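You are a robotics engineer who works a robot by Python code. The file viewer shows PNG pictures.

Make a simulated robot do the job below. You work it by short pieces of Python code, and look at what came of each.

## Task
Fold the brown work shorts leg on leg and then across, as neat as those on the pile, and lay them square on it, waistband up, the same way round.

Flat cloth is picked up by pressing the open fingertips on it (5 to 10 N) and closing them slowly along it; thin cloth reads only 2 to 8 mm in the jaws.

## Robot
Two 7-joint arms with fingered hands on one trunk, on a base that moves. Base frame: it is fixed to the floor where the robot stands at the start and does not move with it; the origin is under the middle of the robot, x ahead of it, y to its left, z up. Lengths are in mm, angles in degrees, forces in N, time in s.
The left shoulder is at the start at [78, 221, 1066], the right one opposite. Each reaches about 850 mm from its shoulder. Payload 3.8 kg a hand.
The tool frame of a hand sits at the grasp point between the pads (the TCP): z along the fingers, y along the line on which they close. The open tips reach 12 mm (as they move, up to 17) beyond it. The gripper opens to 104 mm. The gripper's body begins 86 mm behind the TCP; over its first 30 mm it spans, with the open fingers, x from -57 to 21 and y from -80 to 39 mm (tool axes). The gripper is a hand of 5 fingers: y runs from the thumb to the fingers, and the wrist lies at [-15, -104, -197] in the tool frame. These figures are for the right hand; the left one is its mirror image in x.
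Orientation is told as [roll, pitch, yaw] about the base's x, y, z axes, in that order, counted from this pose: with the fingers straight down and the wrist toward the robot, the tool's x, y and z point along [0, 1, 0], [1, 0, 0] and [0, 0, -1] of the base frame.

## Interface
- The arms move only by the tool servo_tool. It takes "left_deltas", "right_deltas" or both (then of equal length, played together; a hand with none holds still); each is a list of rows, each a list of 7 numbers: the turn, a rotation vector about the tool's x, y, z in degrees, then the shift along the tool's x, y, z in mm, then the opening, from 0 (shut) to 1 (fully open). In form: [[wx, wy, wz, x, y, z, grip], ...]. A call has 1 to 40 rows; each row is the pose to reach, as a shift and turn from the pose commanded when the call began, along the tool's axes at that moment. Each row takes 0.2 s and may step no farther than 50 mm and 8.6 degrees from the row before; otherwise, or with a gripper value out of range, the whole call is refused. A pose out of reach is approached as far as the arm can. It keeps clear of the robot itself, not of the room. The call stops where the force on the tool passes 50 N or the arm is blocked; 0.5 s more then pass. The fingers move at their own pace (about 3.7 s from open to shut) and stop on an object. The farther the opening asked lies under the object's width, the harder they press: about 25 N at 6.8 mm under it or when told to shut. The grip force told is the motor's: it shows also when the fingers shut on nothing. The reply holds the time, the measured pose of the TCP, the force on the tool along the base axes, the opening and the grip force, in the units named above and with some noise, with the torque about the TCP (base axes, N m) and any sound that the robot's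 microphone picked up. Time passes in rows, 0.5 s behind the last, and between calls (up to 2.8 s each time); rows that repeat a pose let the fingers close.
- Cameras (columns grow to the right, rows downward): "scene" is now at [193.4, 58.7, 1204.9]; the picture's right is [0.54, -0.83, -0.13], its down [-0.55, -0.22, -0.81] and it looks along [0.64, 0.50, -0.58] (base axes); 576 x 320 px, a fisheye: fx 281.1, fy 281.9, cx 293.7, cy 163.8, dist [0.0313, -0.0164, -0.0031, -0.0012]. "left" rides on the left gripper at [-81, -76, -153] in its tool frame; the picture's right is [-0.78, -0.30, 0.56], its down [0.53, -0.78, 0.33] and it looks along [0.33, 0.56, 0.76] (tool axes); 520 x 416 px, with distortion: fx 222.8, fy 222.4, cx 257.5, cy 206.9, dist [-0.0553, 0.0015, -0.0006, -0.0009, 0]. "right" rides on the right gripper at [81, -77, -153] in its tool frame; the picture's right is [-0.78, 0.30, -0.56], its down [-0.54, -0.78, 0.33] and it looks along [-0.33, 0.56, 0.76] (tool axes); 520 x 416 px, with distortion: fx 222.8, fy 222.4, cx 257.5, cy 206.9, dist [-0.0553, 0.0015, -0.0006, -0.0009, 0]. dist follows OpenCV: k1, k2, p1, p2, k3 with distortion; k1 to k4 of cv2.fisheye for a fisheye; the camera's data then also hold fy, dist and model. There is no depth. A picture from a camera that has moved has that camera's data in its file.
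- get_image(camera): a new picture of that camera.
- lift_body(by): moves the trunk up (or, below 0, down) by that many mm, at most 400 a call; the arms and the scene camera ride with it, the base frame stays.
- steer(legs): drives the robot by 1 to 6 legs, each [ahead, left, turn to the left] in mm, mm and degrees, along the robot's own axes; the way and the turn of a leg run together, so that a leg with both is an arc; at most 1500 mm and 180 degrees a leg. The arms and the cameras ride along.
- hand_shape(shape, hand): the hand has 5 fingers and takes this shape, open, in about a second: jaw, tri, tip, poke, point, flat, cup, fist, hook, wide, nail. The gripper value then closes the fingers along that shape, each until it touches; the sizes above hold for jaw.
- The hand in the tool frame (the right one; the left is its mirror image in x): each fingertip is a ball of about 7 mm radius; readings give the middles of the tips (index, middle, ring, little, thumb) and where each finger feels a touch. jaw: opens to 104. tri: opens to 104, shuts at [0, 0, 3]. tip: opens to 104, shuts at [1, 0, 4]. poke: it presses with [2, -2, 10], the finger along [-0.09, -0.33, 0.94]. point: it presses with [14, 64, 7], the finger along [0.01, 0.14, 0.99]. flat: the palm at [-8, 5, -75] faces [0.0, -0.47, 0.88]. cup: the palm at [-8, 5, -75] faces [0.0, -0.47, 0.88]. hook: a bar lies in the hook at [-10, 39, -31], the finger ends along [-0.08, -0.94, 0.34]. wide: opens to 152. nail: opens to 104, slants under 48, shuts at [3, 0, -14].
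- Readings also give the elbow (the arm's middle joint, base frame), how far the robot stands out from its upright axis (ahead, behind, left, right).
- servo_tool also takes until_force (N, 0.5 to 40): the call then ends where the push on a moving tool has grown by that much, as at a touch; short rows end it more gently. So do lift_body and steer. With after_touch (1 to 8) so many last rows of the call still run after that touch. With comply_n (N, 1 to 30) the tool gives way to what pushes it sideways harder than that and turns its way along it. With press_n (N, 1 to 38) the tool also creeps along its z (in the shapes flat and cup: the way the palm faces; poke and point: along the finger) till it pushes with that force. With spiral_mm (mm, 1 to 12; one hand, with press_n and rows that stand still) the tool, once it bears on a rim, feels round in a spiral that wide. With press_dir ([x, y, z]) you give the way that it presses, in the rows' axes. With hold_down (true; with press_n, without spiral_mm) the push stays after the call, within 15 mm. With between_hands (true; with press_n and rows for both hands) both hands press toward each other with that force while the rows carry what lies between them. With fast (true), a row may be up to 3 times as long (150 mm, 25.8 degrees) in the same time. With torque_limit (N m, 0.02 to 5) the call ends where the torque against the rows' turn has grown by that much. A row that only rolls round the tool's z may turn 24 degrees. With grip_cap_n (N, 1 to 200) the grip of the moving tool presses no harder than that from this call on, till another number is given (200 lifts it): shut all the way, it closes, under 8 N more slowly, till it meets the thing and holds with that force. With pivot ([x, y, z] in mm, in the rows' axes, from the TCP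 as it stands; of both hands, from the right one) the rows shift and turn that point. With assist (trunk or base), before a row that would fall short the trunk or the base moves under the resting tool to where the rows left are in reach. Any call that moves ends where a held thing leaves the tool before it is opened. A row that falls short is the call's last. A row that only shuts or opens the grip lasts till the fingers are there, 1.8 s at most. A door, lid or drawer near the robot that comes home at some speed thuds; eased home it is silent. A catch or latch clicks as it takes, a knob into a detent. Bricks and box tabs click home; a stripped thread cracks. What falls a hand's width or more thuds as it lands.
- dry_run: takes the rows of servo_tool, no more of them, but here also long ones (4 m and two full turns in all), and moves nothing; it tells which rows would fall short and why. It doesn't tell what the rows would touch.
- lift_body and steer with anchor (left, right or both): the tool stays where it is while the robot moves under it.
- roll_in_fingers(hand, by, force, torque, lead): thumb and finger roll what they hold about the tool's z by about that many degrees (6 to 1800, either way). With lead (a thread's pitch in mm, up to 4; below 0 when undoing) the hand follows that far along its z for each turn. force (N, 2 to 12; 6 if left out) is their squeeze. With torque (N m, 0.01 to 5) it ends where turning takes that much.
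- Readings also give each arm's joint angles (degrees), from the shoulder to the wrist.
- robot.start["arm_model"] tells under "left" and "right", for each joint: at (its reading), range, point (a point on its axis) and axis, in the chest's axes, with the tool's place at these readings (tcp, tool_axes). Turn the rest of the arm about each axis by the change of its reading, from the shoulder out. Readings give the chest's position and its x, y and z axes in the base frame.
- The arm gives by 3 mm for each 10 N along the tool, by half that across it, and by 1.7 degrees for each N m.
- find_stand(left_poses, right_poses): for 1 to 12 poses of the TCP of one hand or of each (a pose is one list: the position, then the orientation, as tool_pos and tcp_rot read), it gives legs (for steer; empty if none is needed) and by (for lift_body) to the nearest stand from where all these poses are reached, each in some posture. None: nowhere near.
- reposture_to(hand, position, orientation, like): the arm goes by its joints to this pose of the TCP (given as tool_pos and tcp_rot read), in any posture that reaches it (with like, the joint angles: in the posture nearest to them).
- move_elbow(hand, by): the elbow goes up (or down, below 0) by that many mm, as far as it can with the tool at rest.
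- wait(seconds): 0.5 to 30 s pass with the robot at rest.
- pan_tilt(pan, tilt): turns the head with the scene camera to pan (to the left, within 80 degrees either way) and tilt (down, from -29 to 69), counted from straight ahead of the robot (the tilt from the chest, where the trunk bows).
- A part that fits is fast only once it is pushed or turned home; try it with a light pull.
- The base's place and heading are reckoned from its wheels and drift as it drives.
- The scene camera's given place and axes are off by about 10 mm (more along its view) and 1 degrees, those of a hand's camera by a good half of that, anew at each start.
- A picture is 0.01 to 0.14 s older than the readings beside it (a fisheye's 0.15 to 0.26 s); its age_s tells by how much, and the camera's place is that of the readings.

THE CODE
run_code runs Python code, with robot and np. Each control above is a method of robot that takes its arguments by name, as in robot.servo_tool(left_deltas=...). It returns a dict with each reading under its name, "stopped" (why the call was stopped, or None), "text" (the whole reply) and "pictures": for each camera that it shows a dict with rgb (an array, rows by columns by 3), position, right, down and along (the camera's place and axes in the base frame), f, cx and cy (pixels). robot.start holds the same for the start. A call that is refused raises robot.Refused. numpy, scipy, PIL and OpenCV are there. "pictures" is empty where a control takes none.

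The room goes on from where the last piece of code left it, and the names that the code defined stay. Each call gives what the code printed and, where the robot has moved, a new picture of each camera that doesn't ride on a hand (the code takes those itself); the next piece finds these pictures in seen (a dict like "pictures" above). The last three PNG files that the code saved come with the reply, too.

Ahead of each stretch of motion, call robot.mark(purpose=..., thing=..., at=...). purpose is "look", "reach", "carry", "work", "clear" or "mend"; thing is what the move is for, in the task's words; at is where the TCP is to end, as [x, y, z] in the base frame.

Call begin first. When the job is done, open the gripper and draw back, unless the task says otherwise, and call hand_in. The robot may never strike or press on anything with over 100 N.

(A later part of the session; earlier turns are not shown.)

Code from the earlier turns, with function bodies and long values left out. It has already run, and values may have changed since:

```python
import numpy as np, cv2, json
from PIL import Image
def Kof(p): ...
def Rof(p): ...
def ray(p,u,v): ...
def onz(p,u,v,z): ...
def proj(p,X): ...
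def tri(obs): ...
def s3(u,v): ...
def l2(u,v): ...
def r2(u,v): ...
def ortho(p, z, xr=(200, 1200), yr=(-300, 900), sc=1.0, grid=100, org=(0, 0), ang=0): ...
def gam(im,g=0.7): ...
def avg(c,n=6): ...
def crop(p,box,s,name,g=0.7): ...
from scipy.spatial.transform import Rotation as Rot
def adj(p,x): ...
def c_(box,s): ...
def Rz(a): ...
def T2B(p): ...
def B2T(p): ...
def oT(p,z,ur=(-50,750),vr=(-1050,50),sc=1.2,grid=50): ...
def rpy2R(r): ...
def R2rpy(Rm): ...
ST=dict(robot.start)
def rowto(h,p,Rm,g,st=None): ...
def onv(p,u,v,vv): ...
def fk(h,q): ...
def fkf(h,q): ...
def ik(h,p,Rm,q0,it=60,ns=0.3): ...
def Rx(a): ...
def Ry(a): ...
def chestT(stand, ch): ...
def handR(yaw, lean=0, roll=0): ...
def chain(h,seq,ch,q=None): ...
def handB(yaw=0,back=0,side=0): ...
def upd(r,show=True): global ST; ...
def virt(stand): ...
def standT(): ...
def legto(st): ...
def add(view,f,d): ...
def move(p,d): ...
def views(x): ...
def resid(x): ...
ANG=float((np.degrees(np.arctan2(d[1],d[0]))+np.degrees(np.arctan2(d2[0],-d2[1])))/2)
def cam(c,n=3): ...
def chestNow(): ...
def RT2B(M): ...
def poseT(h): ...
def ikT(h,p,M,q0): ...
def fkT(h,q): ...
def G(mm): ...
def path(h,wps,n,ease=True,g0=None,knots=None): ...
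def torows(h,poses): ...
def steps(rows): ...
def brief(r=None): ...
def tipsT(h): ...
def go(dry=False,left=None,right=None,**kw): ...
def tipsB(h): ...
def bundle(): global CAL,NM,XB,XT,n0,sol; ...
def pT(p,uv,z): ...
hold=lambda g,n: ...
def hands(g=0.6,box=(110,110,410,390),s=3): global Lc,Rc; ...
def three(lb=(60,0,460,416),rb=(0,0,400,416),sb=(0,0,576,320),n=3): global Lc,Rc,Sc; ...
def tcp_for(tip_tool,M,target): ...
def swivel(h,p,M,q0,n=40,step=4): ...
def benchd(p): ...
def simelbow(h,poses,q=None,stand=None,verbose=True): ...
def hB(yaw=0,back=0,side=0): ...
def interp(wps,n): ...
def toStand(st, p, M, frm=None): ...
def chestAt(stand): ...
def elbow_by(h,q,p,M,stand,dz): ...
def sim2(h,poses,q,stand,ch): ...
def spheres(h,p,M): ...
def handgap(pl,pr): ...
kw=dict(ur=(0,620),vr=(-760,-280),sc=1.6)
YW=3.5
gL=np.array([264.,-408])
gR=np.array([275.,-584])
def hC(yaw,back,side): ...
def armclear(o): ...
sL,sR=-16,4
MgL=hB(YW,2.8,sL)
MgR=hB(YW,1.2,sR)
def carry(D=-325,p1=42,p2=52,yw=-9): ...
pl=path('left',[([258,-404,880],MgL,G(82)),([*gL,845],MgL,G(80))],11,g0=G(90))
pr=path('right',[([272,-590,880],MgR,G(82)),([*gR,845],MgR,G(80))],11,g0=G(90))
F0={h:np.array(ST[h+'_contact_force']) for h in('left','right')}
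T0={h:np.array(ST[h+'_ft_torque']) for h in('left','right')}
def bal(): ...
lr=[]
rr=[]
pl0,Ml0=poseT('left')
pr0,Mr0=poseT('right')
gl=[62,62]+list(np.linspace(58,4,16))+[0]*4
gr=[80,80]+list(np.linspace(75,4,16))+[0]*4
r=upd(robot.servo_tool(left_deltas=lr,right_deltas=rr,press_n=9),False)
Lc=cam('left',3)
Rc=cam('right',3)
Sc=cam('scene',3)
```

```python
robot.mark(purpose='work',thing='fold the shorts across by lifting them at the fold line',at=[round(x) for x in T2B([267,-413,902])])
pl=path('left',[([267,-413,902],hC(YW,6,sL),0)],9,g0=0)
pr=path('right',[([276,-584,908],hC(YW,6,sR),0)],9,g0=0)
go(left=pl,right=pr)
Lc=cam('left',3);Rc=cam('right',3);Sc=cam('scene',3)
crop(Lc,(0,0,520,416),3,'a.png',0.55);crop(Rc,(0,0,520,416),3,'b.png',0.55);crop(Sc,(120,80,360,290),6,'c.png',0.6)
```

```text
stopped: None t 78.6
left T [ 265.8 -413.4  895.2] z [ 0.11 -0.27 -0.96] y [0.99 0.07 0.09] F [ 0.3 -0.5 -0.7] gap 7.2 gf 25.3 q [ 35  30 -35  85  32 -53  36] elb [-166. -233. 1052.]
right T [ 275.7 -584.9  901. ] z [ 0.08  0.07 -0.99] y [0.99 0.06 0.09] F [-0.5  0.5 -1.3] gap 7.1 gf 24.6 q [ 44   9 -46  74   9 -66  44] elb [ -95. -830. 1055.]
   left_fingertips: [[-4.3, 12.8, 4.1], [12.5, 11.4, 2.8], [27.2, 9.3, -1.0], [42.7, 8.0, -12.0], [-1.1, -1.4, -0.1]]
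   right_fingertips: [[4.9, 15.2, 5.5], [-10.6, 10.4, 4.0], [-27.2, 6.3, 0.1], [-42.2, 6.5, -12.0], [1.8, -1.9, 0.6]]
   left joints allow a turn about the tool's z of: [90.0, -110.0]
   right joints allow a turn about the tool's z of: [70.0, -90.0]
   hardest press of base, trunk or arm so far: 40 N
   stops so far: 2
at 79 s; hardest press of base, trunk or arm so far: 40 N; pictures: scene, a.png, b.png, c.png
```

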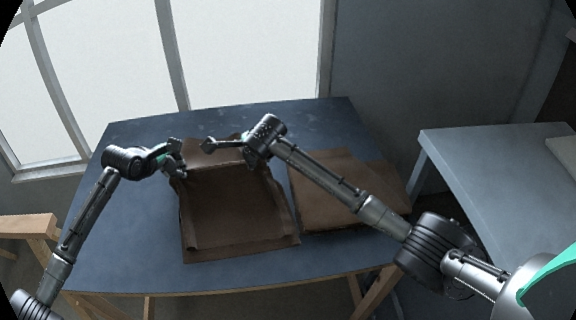

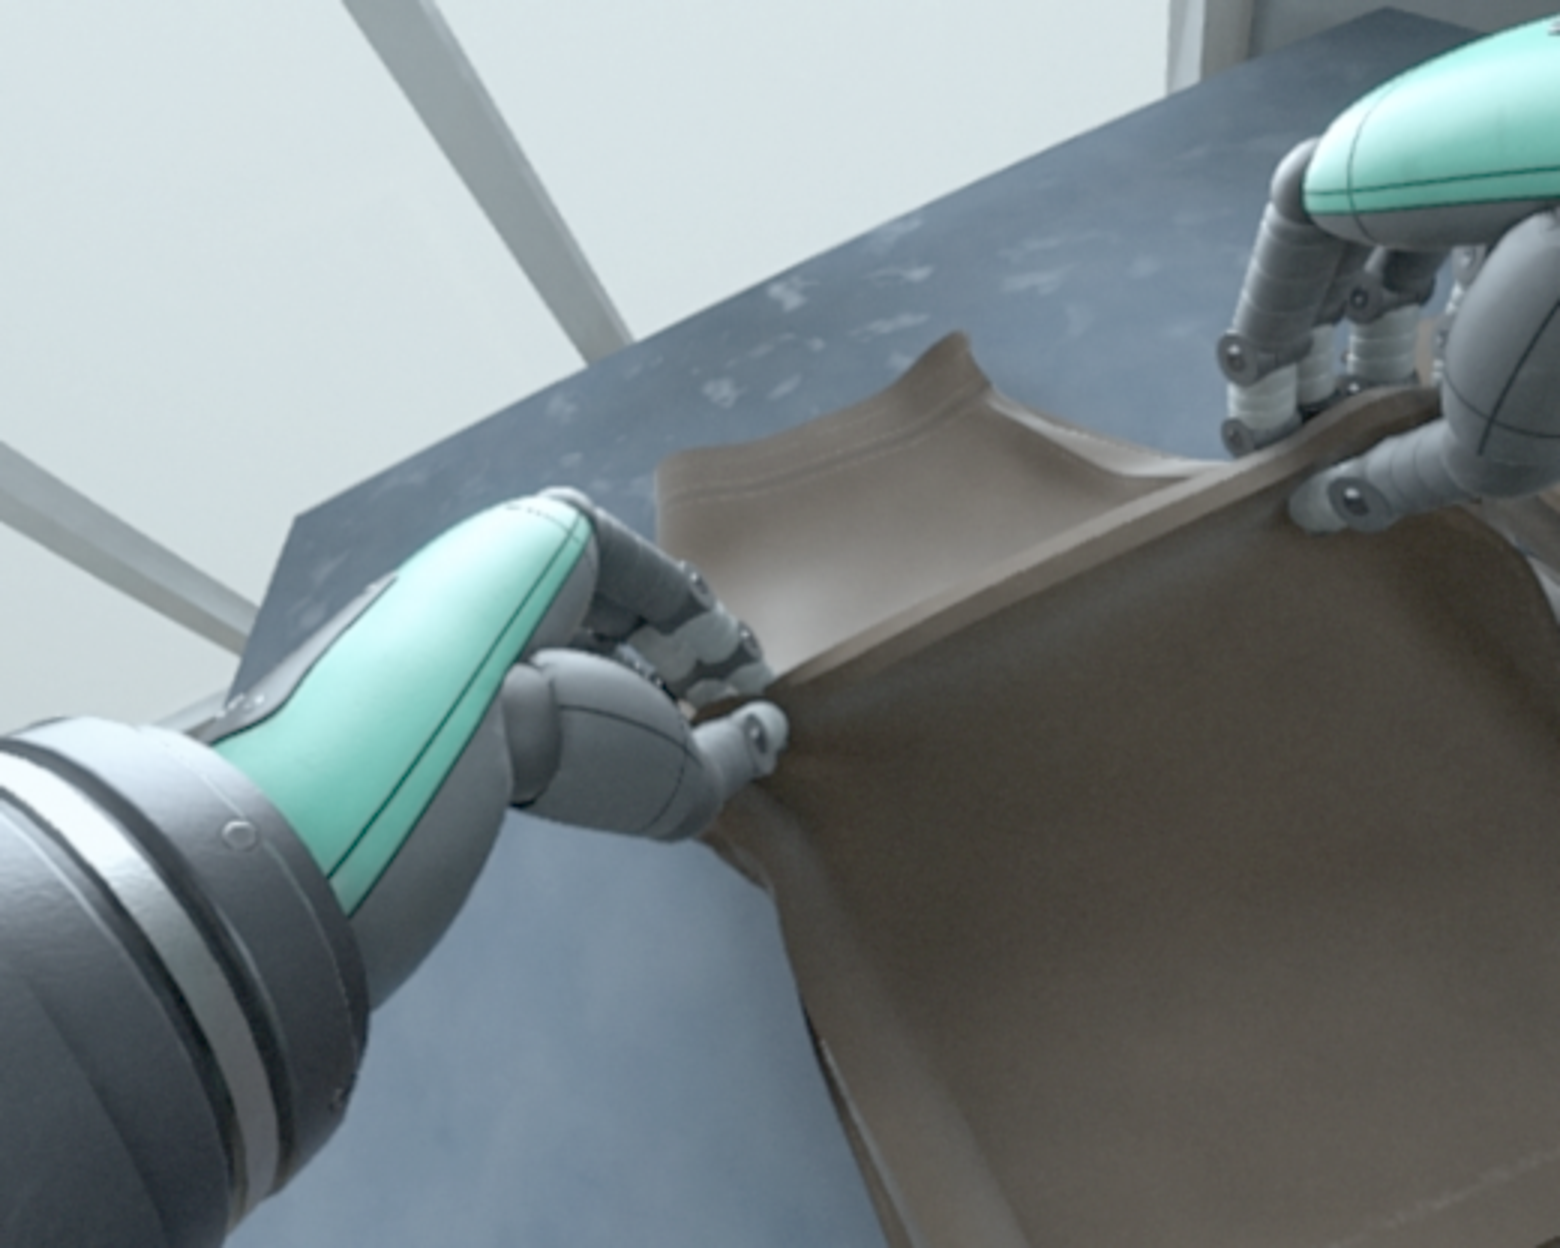

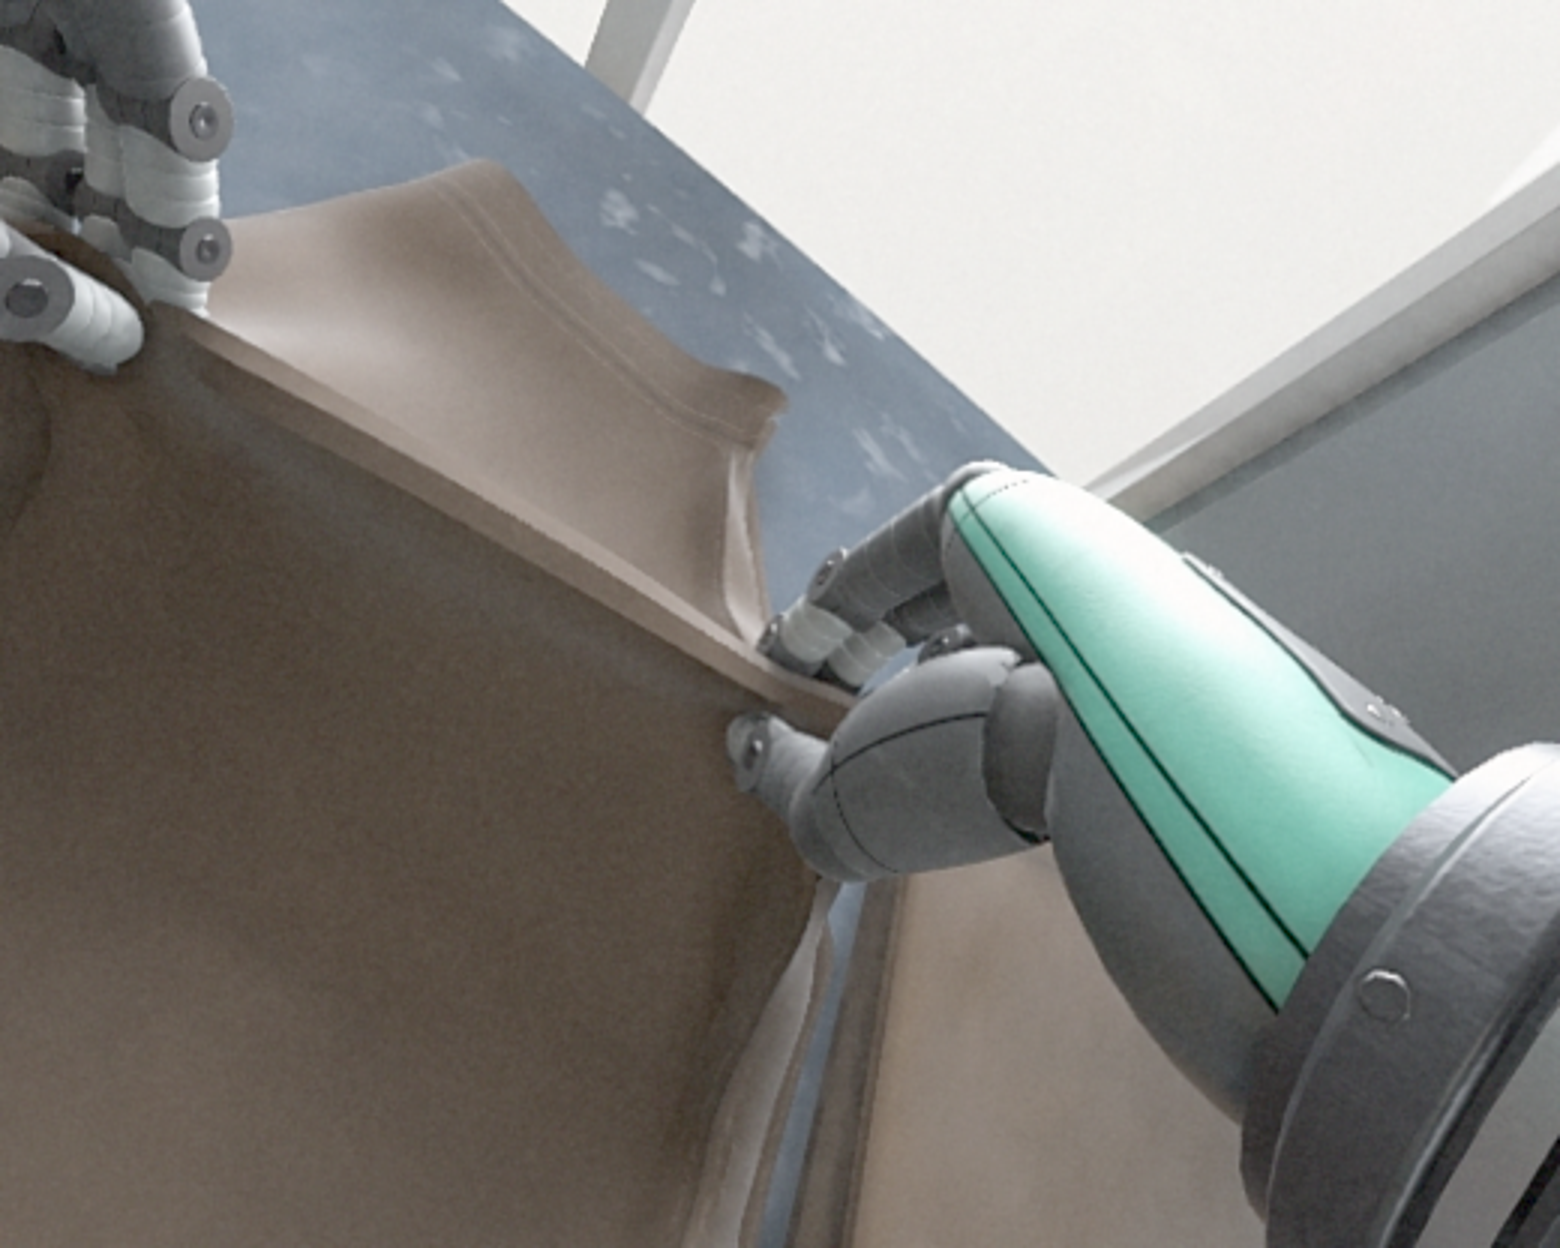

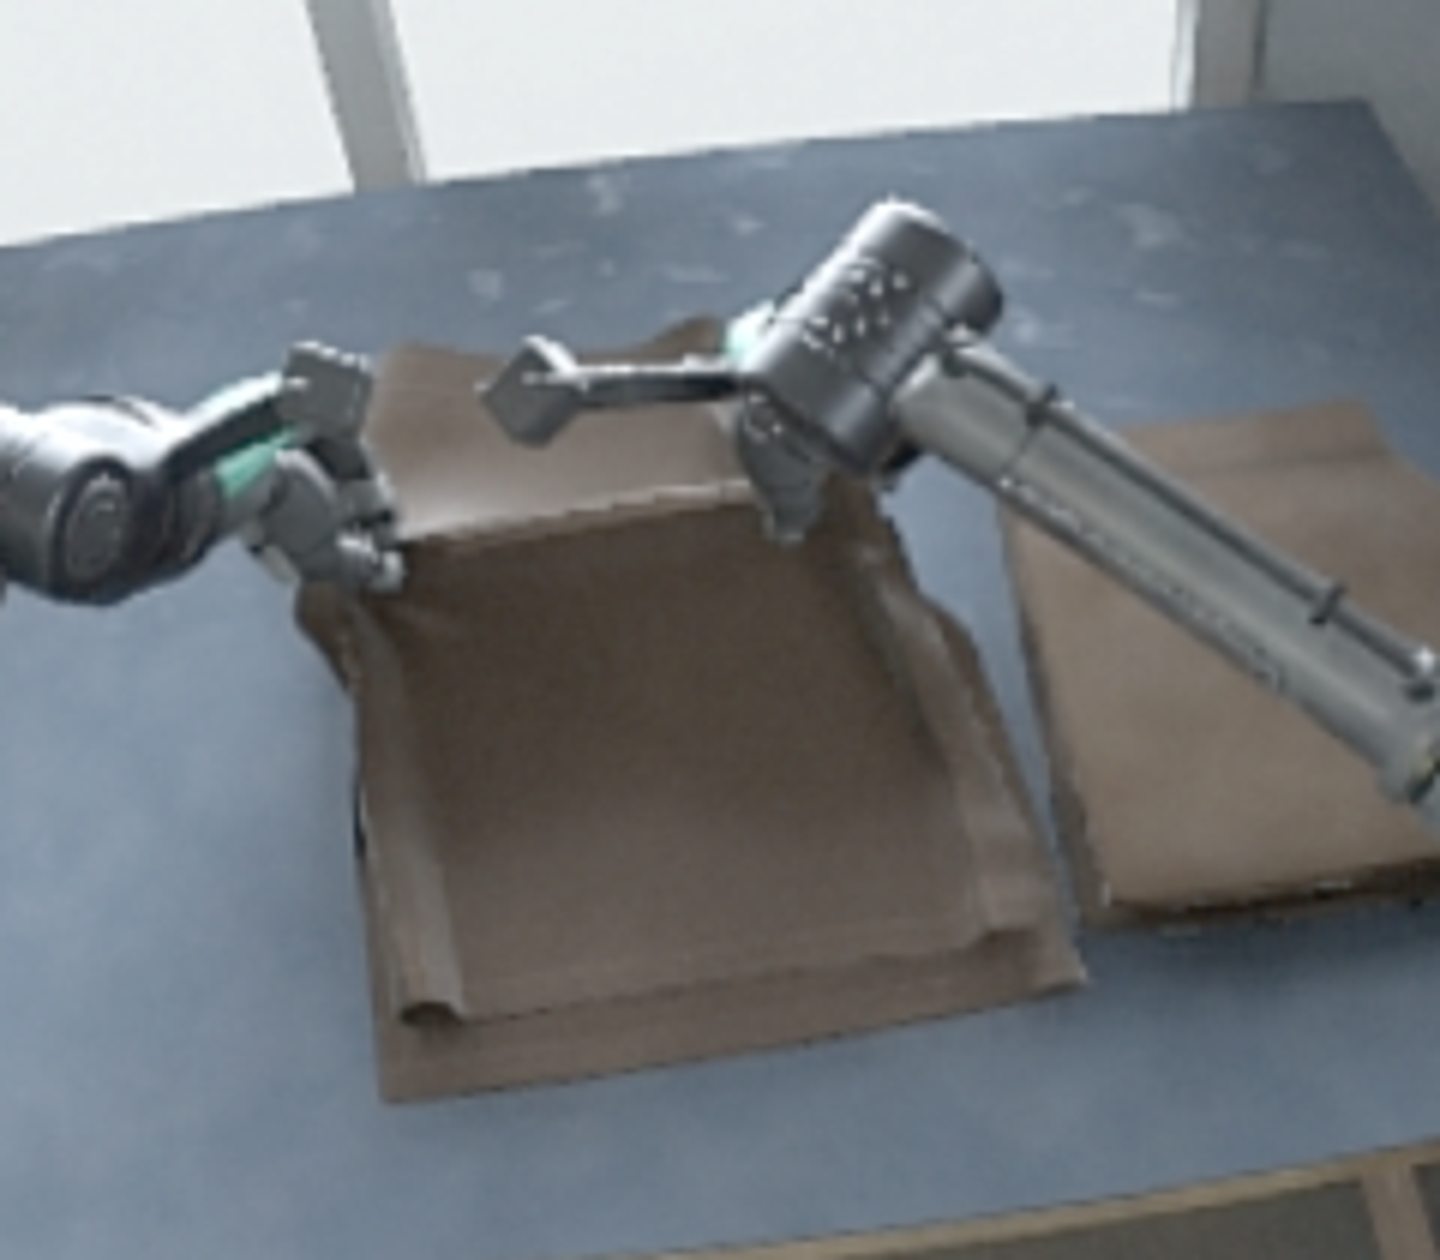

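```python
Rc=cam('right',6);Sc=cam('scene',8);Lc=cam('left',4)
crop(Rc,(210,250,330,416),8,'a.png',0.5);crop(Sc,(235,145,315,255),12,'b.png',0.5);crop(Sc,(145,145,225,275),10,'c.png',0.5)
```

```text
at 79 s; hardest press of base, trunk or arm so far: 40 N; pictures: a.png, b.png, c.png
```

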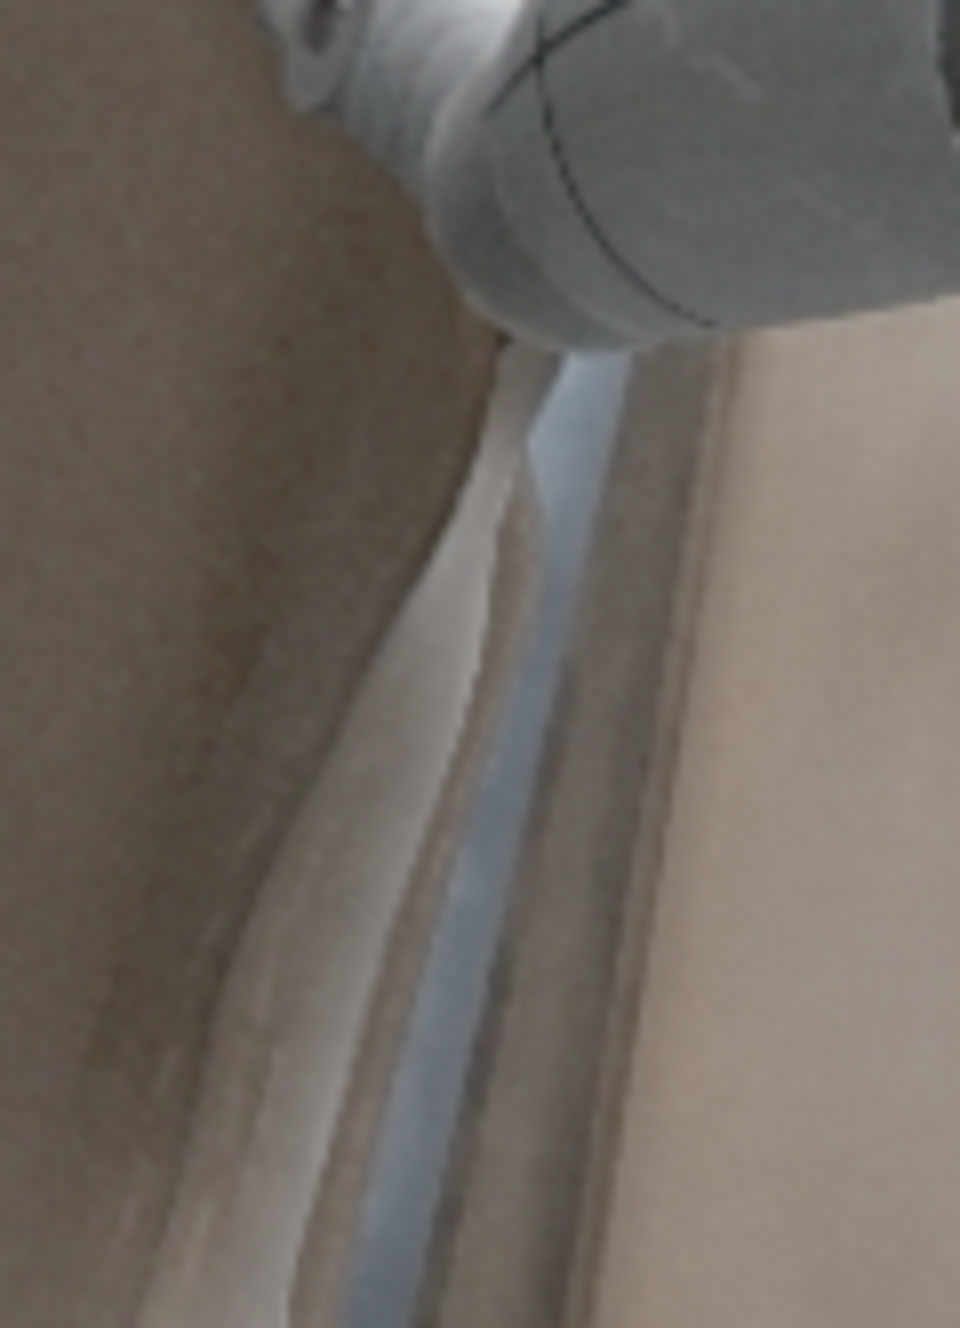

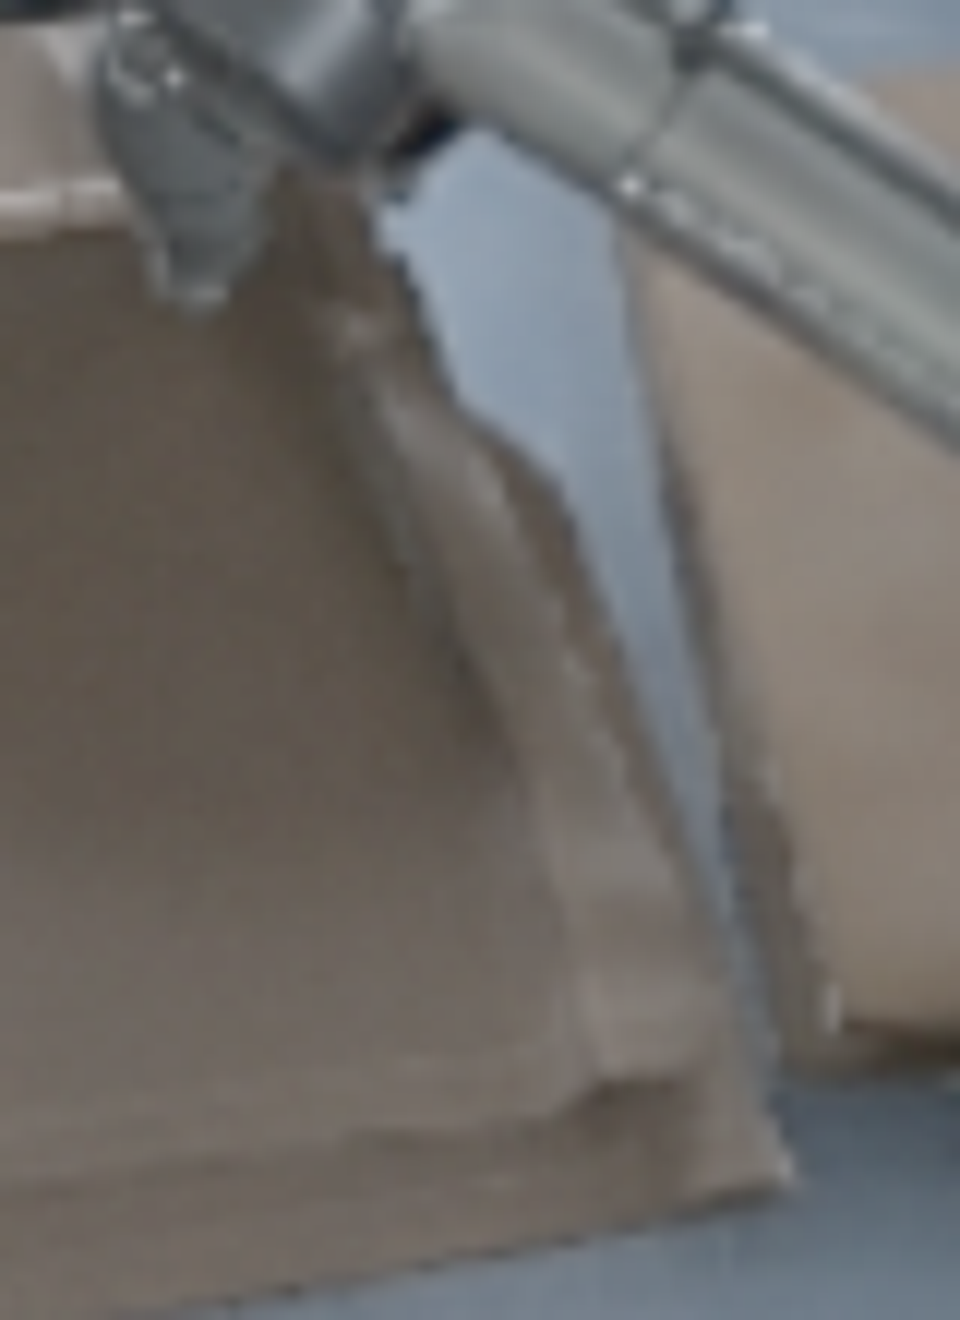

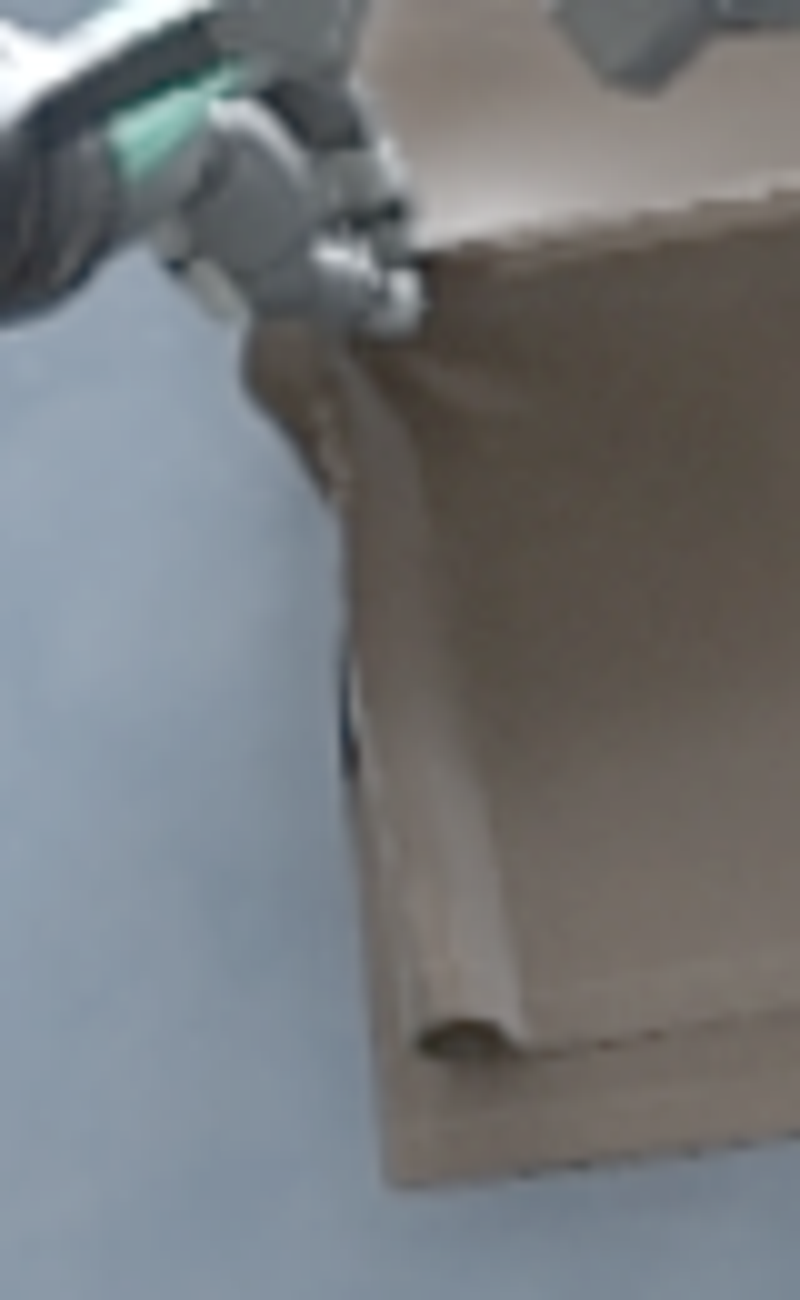

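```python
ra=c_((210,250),8);sb=c_((235,145),12)
for n,a_1,b_1 in [('low shoulder',(556,480),(544,520)),('low notch',(468,410),(526,445))]:
    X,res=tri([(Sc,*sb(*a_1)),(Rc,*ra(*b_1))]);print(n,B2T(X).round(1),np.round(res,1))
print('low hem out',pT(Sc,sb(795,1178),822).round(1),'low hem in',pT(Sc,c_((145,145),10)(387,1188),820).round(1))
print('top hem out',pT(Sc,sb(690,1075),830).round(1),'top hem in',pT(Sc,c_((145,145),10)(418,1052),826).round(1))
```

```text
low shoulder [ 253.1 -657.5  844.8] [4. 4.]
low notch [ 253.  -638.5  868. ] [2.3 2.3]
low hem out [  85.9 -678.2  822. ] low hem in [  65.5 -405.8  820. ]
top hem out [ 107.1 -661.4  830. ] top hem in [  97.1 -413.5  826. ]
at 79 s; hardest press of base, trunk or arm so far: 40 N; pictures: none, as the robot has not moved
```

```python
robot.mark(purpose='work',thing='fold the shorts across by lifting them at the fold line',at=[round(x) for x in T2B([266,-413,1122])])
pl=path('left',[([266,-413,1122],hC(YW,22,sL),0)],20,g0=0)
pr=path('right',[([276,-585,1128],hC(YW,22,sR),0)],20,g0=0)
o=simelbow('right',pr,verbose=False);print(min(armclear(x) for x in o))
go(left=pl,right=pr)
three(lb=(0,0,520,416),rb=(0,0,520,416))
```

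```text
89.04412768240167
stopped: None t 83.2
left T [ 266.7 -413.4 1120.6] z [ 0.38 -0.25 -0.89] y [0.93 0.05 0.37] F [ 0.2 -0.5 -1.1] gap 7.0 gf 24.9 q [ 44  37 -28 107  32 -66  40] elb [-148. -203. 1094.]
right T [ 274.8 -585.4 1128. ] z [ 0.37  0.1  -0.92] y [0.93 0.05 0.37] F [-0.4  0.7 -2.1] gap 7.0 gf 25.4 q [ 54  12 -41  98   7 -81  44] elb [ -63. -847. 1096.]
   left_fingertips: [[-4.3, 12.8, 4.1], [12.5, 11.4, 2.8], [27.9, 7.9, -1.4], [42.7, 8.0, -12.0], [-1.1, -1.4, -0.1]]
   right_fingertips: [[4.1, 14.7, 5.7], [-10.6, 10.4, 4.0], [-27.2, 6.3, 0.1], [-42.2, 6.5, -12.0], [1.3, 0.1, -1.2]]
   left joints allow a turn about the tool's z of: [190.0, -80.0]
   right joints allow a turn about the tool's z of: [90.0, -140.0]
   hardest press of base, trunk or arm so far: 40 N
   stops so far: 2
at 86 s; hardest press of base, trunk or arm so far: 40 N; pictures: scene, a.png, b.png, c.png
```

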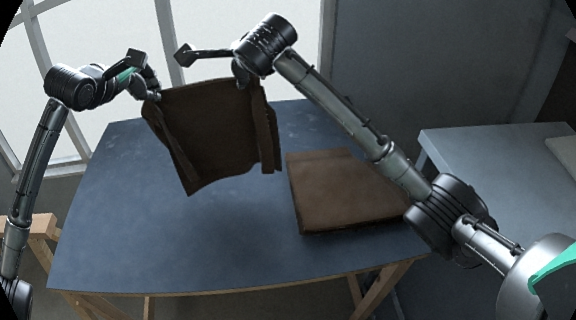

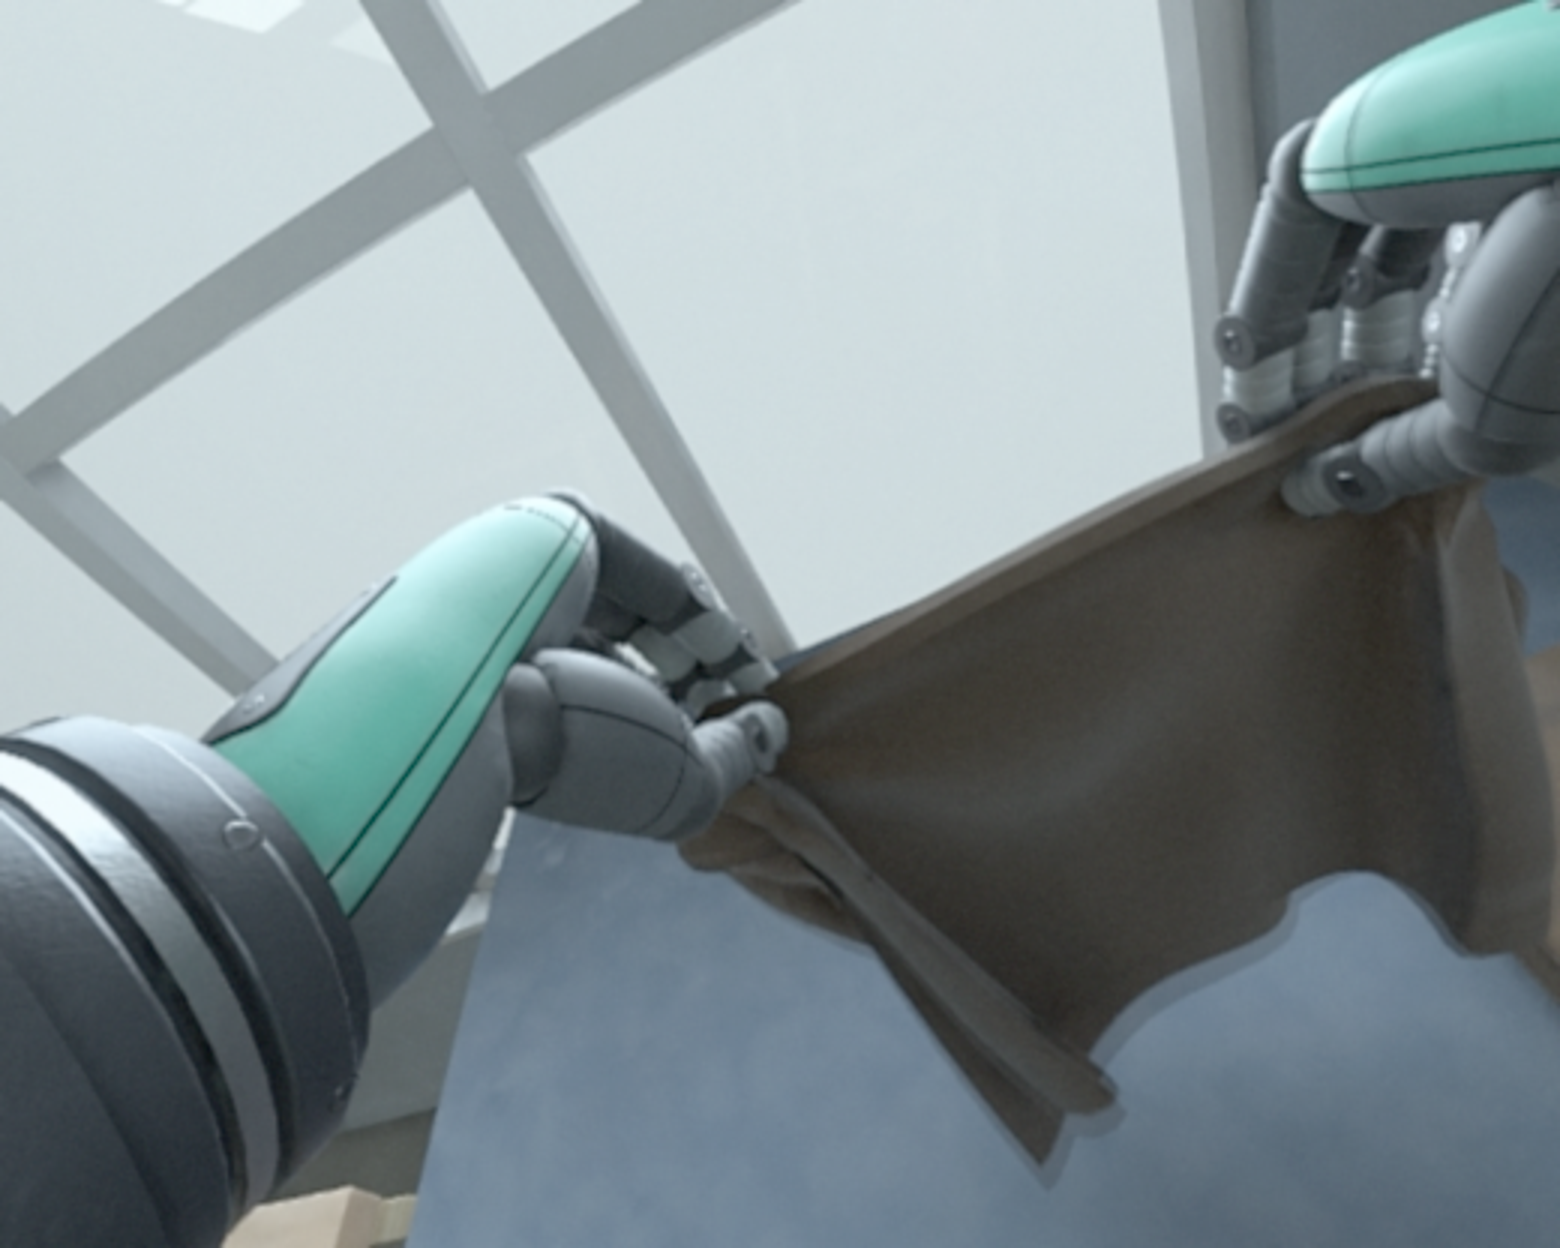

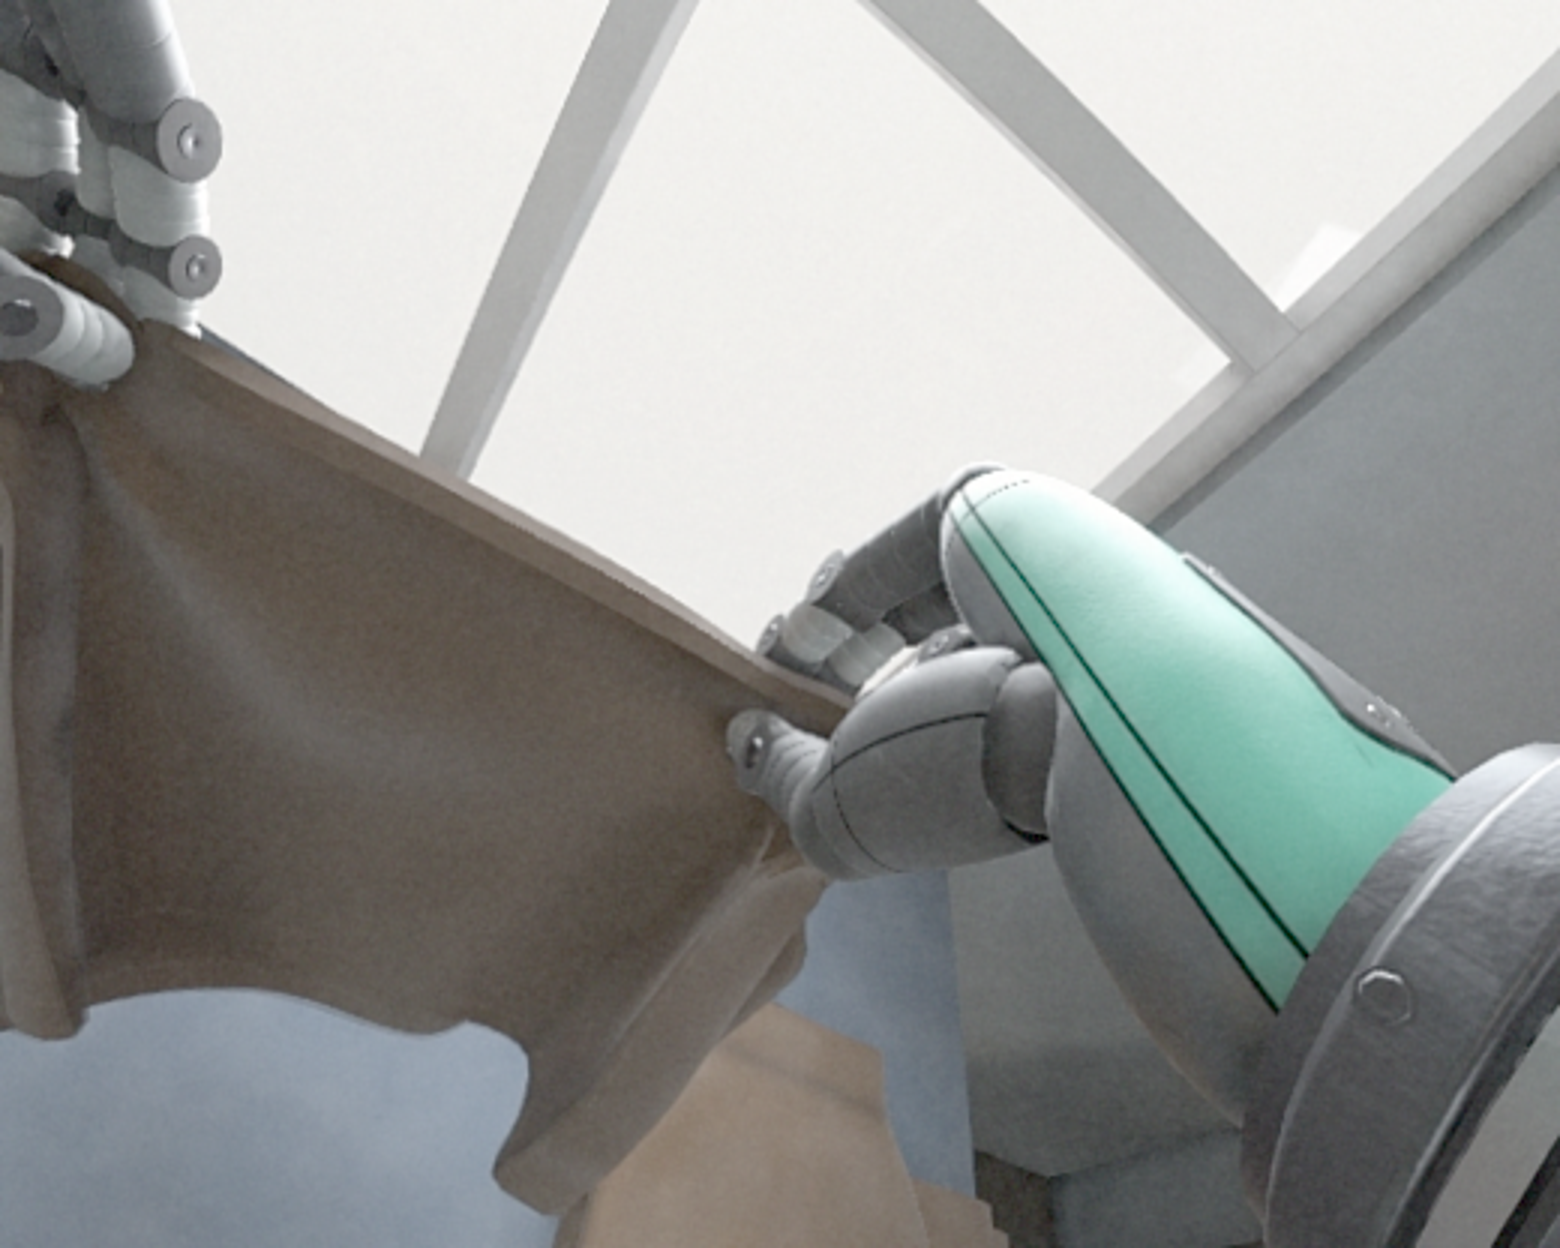

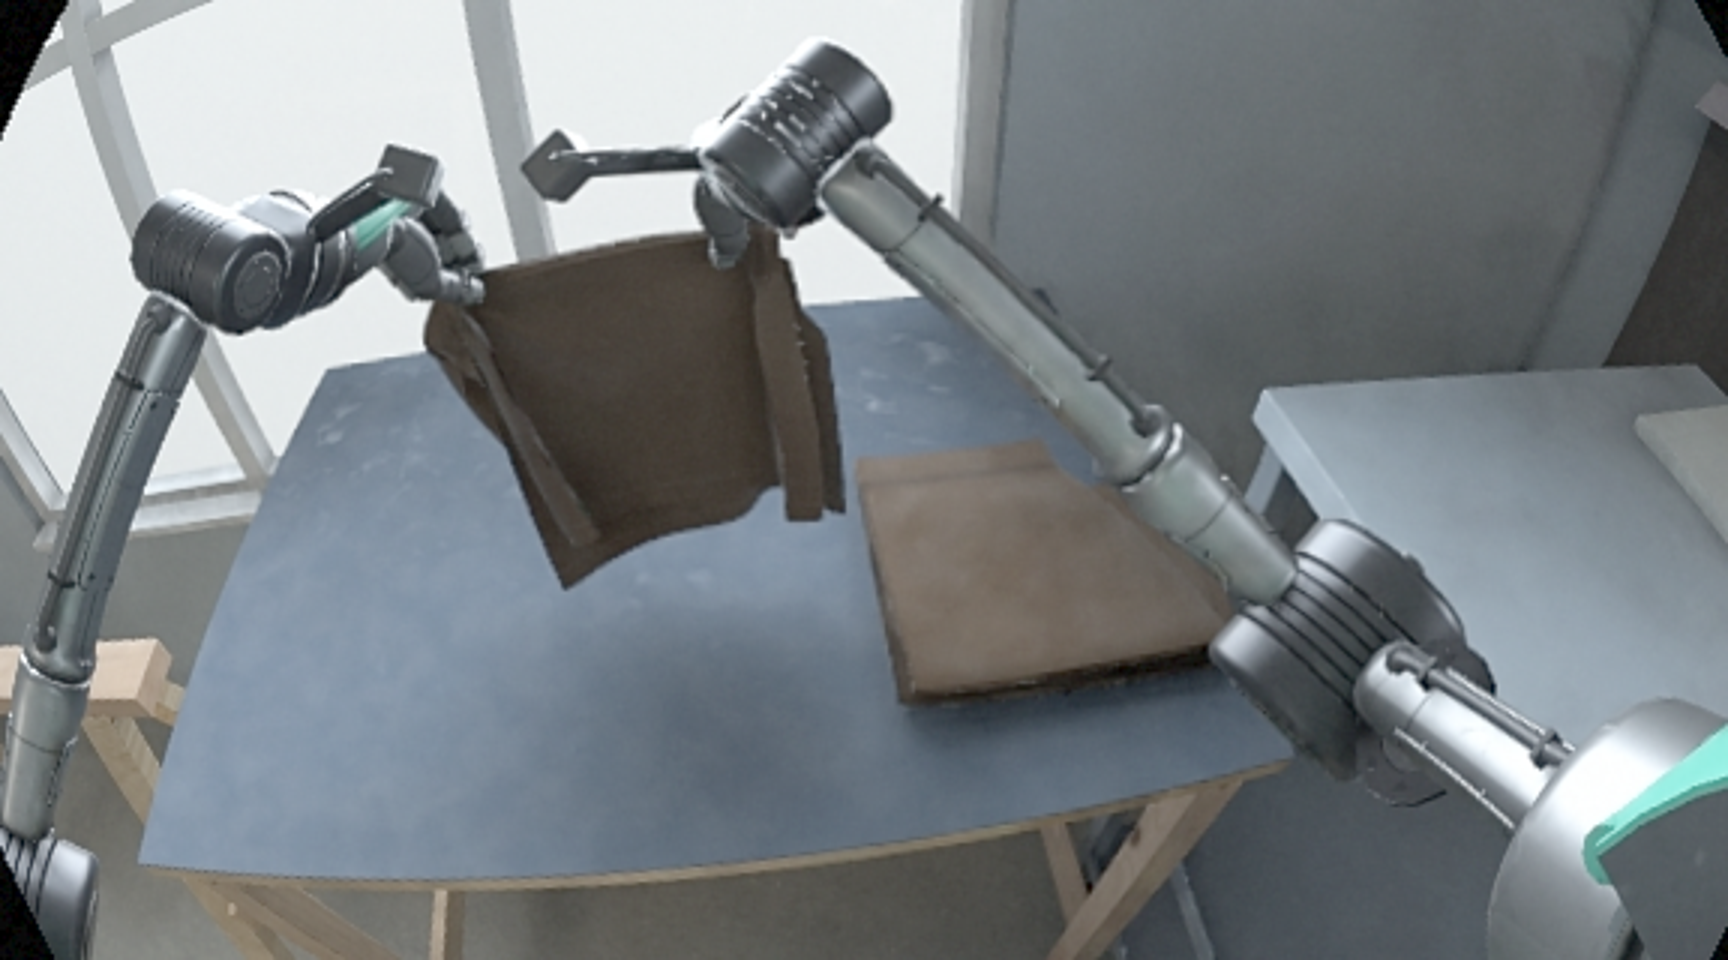

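```python
Lc=cam('left',6);Rc=cam('right',6);Sc=cam('scene',8)
crop(Sc,(125,60,305,210),8,'a.png',0.38);crop(Lc,(200,130,520,416),4,'b.png',0.38);crop(Rc,(0,90,300,416),4,'c.png',0.38)
```

```text
at 86 s; hardest press of base, trunk or arm so far: 40 N; pictures: a.png, b.png, c.png
```

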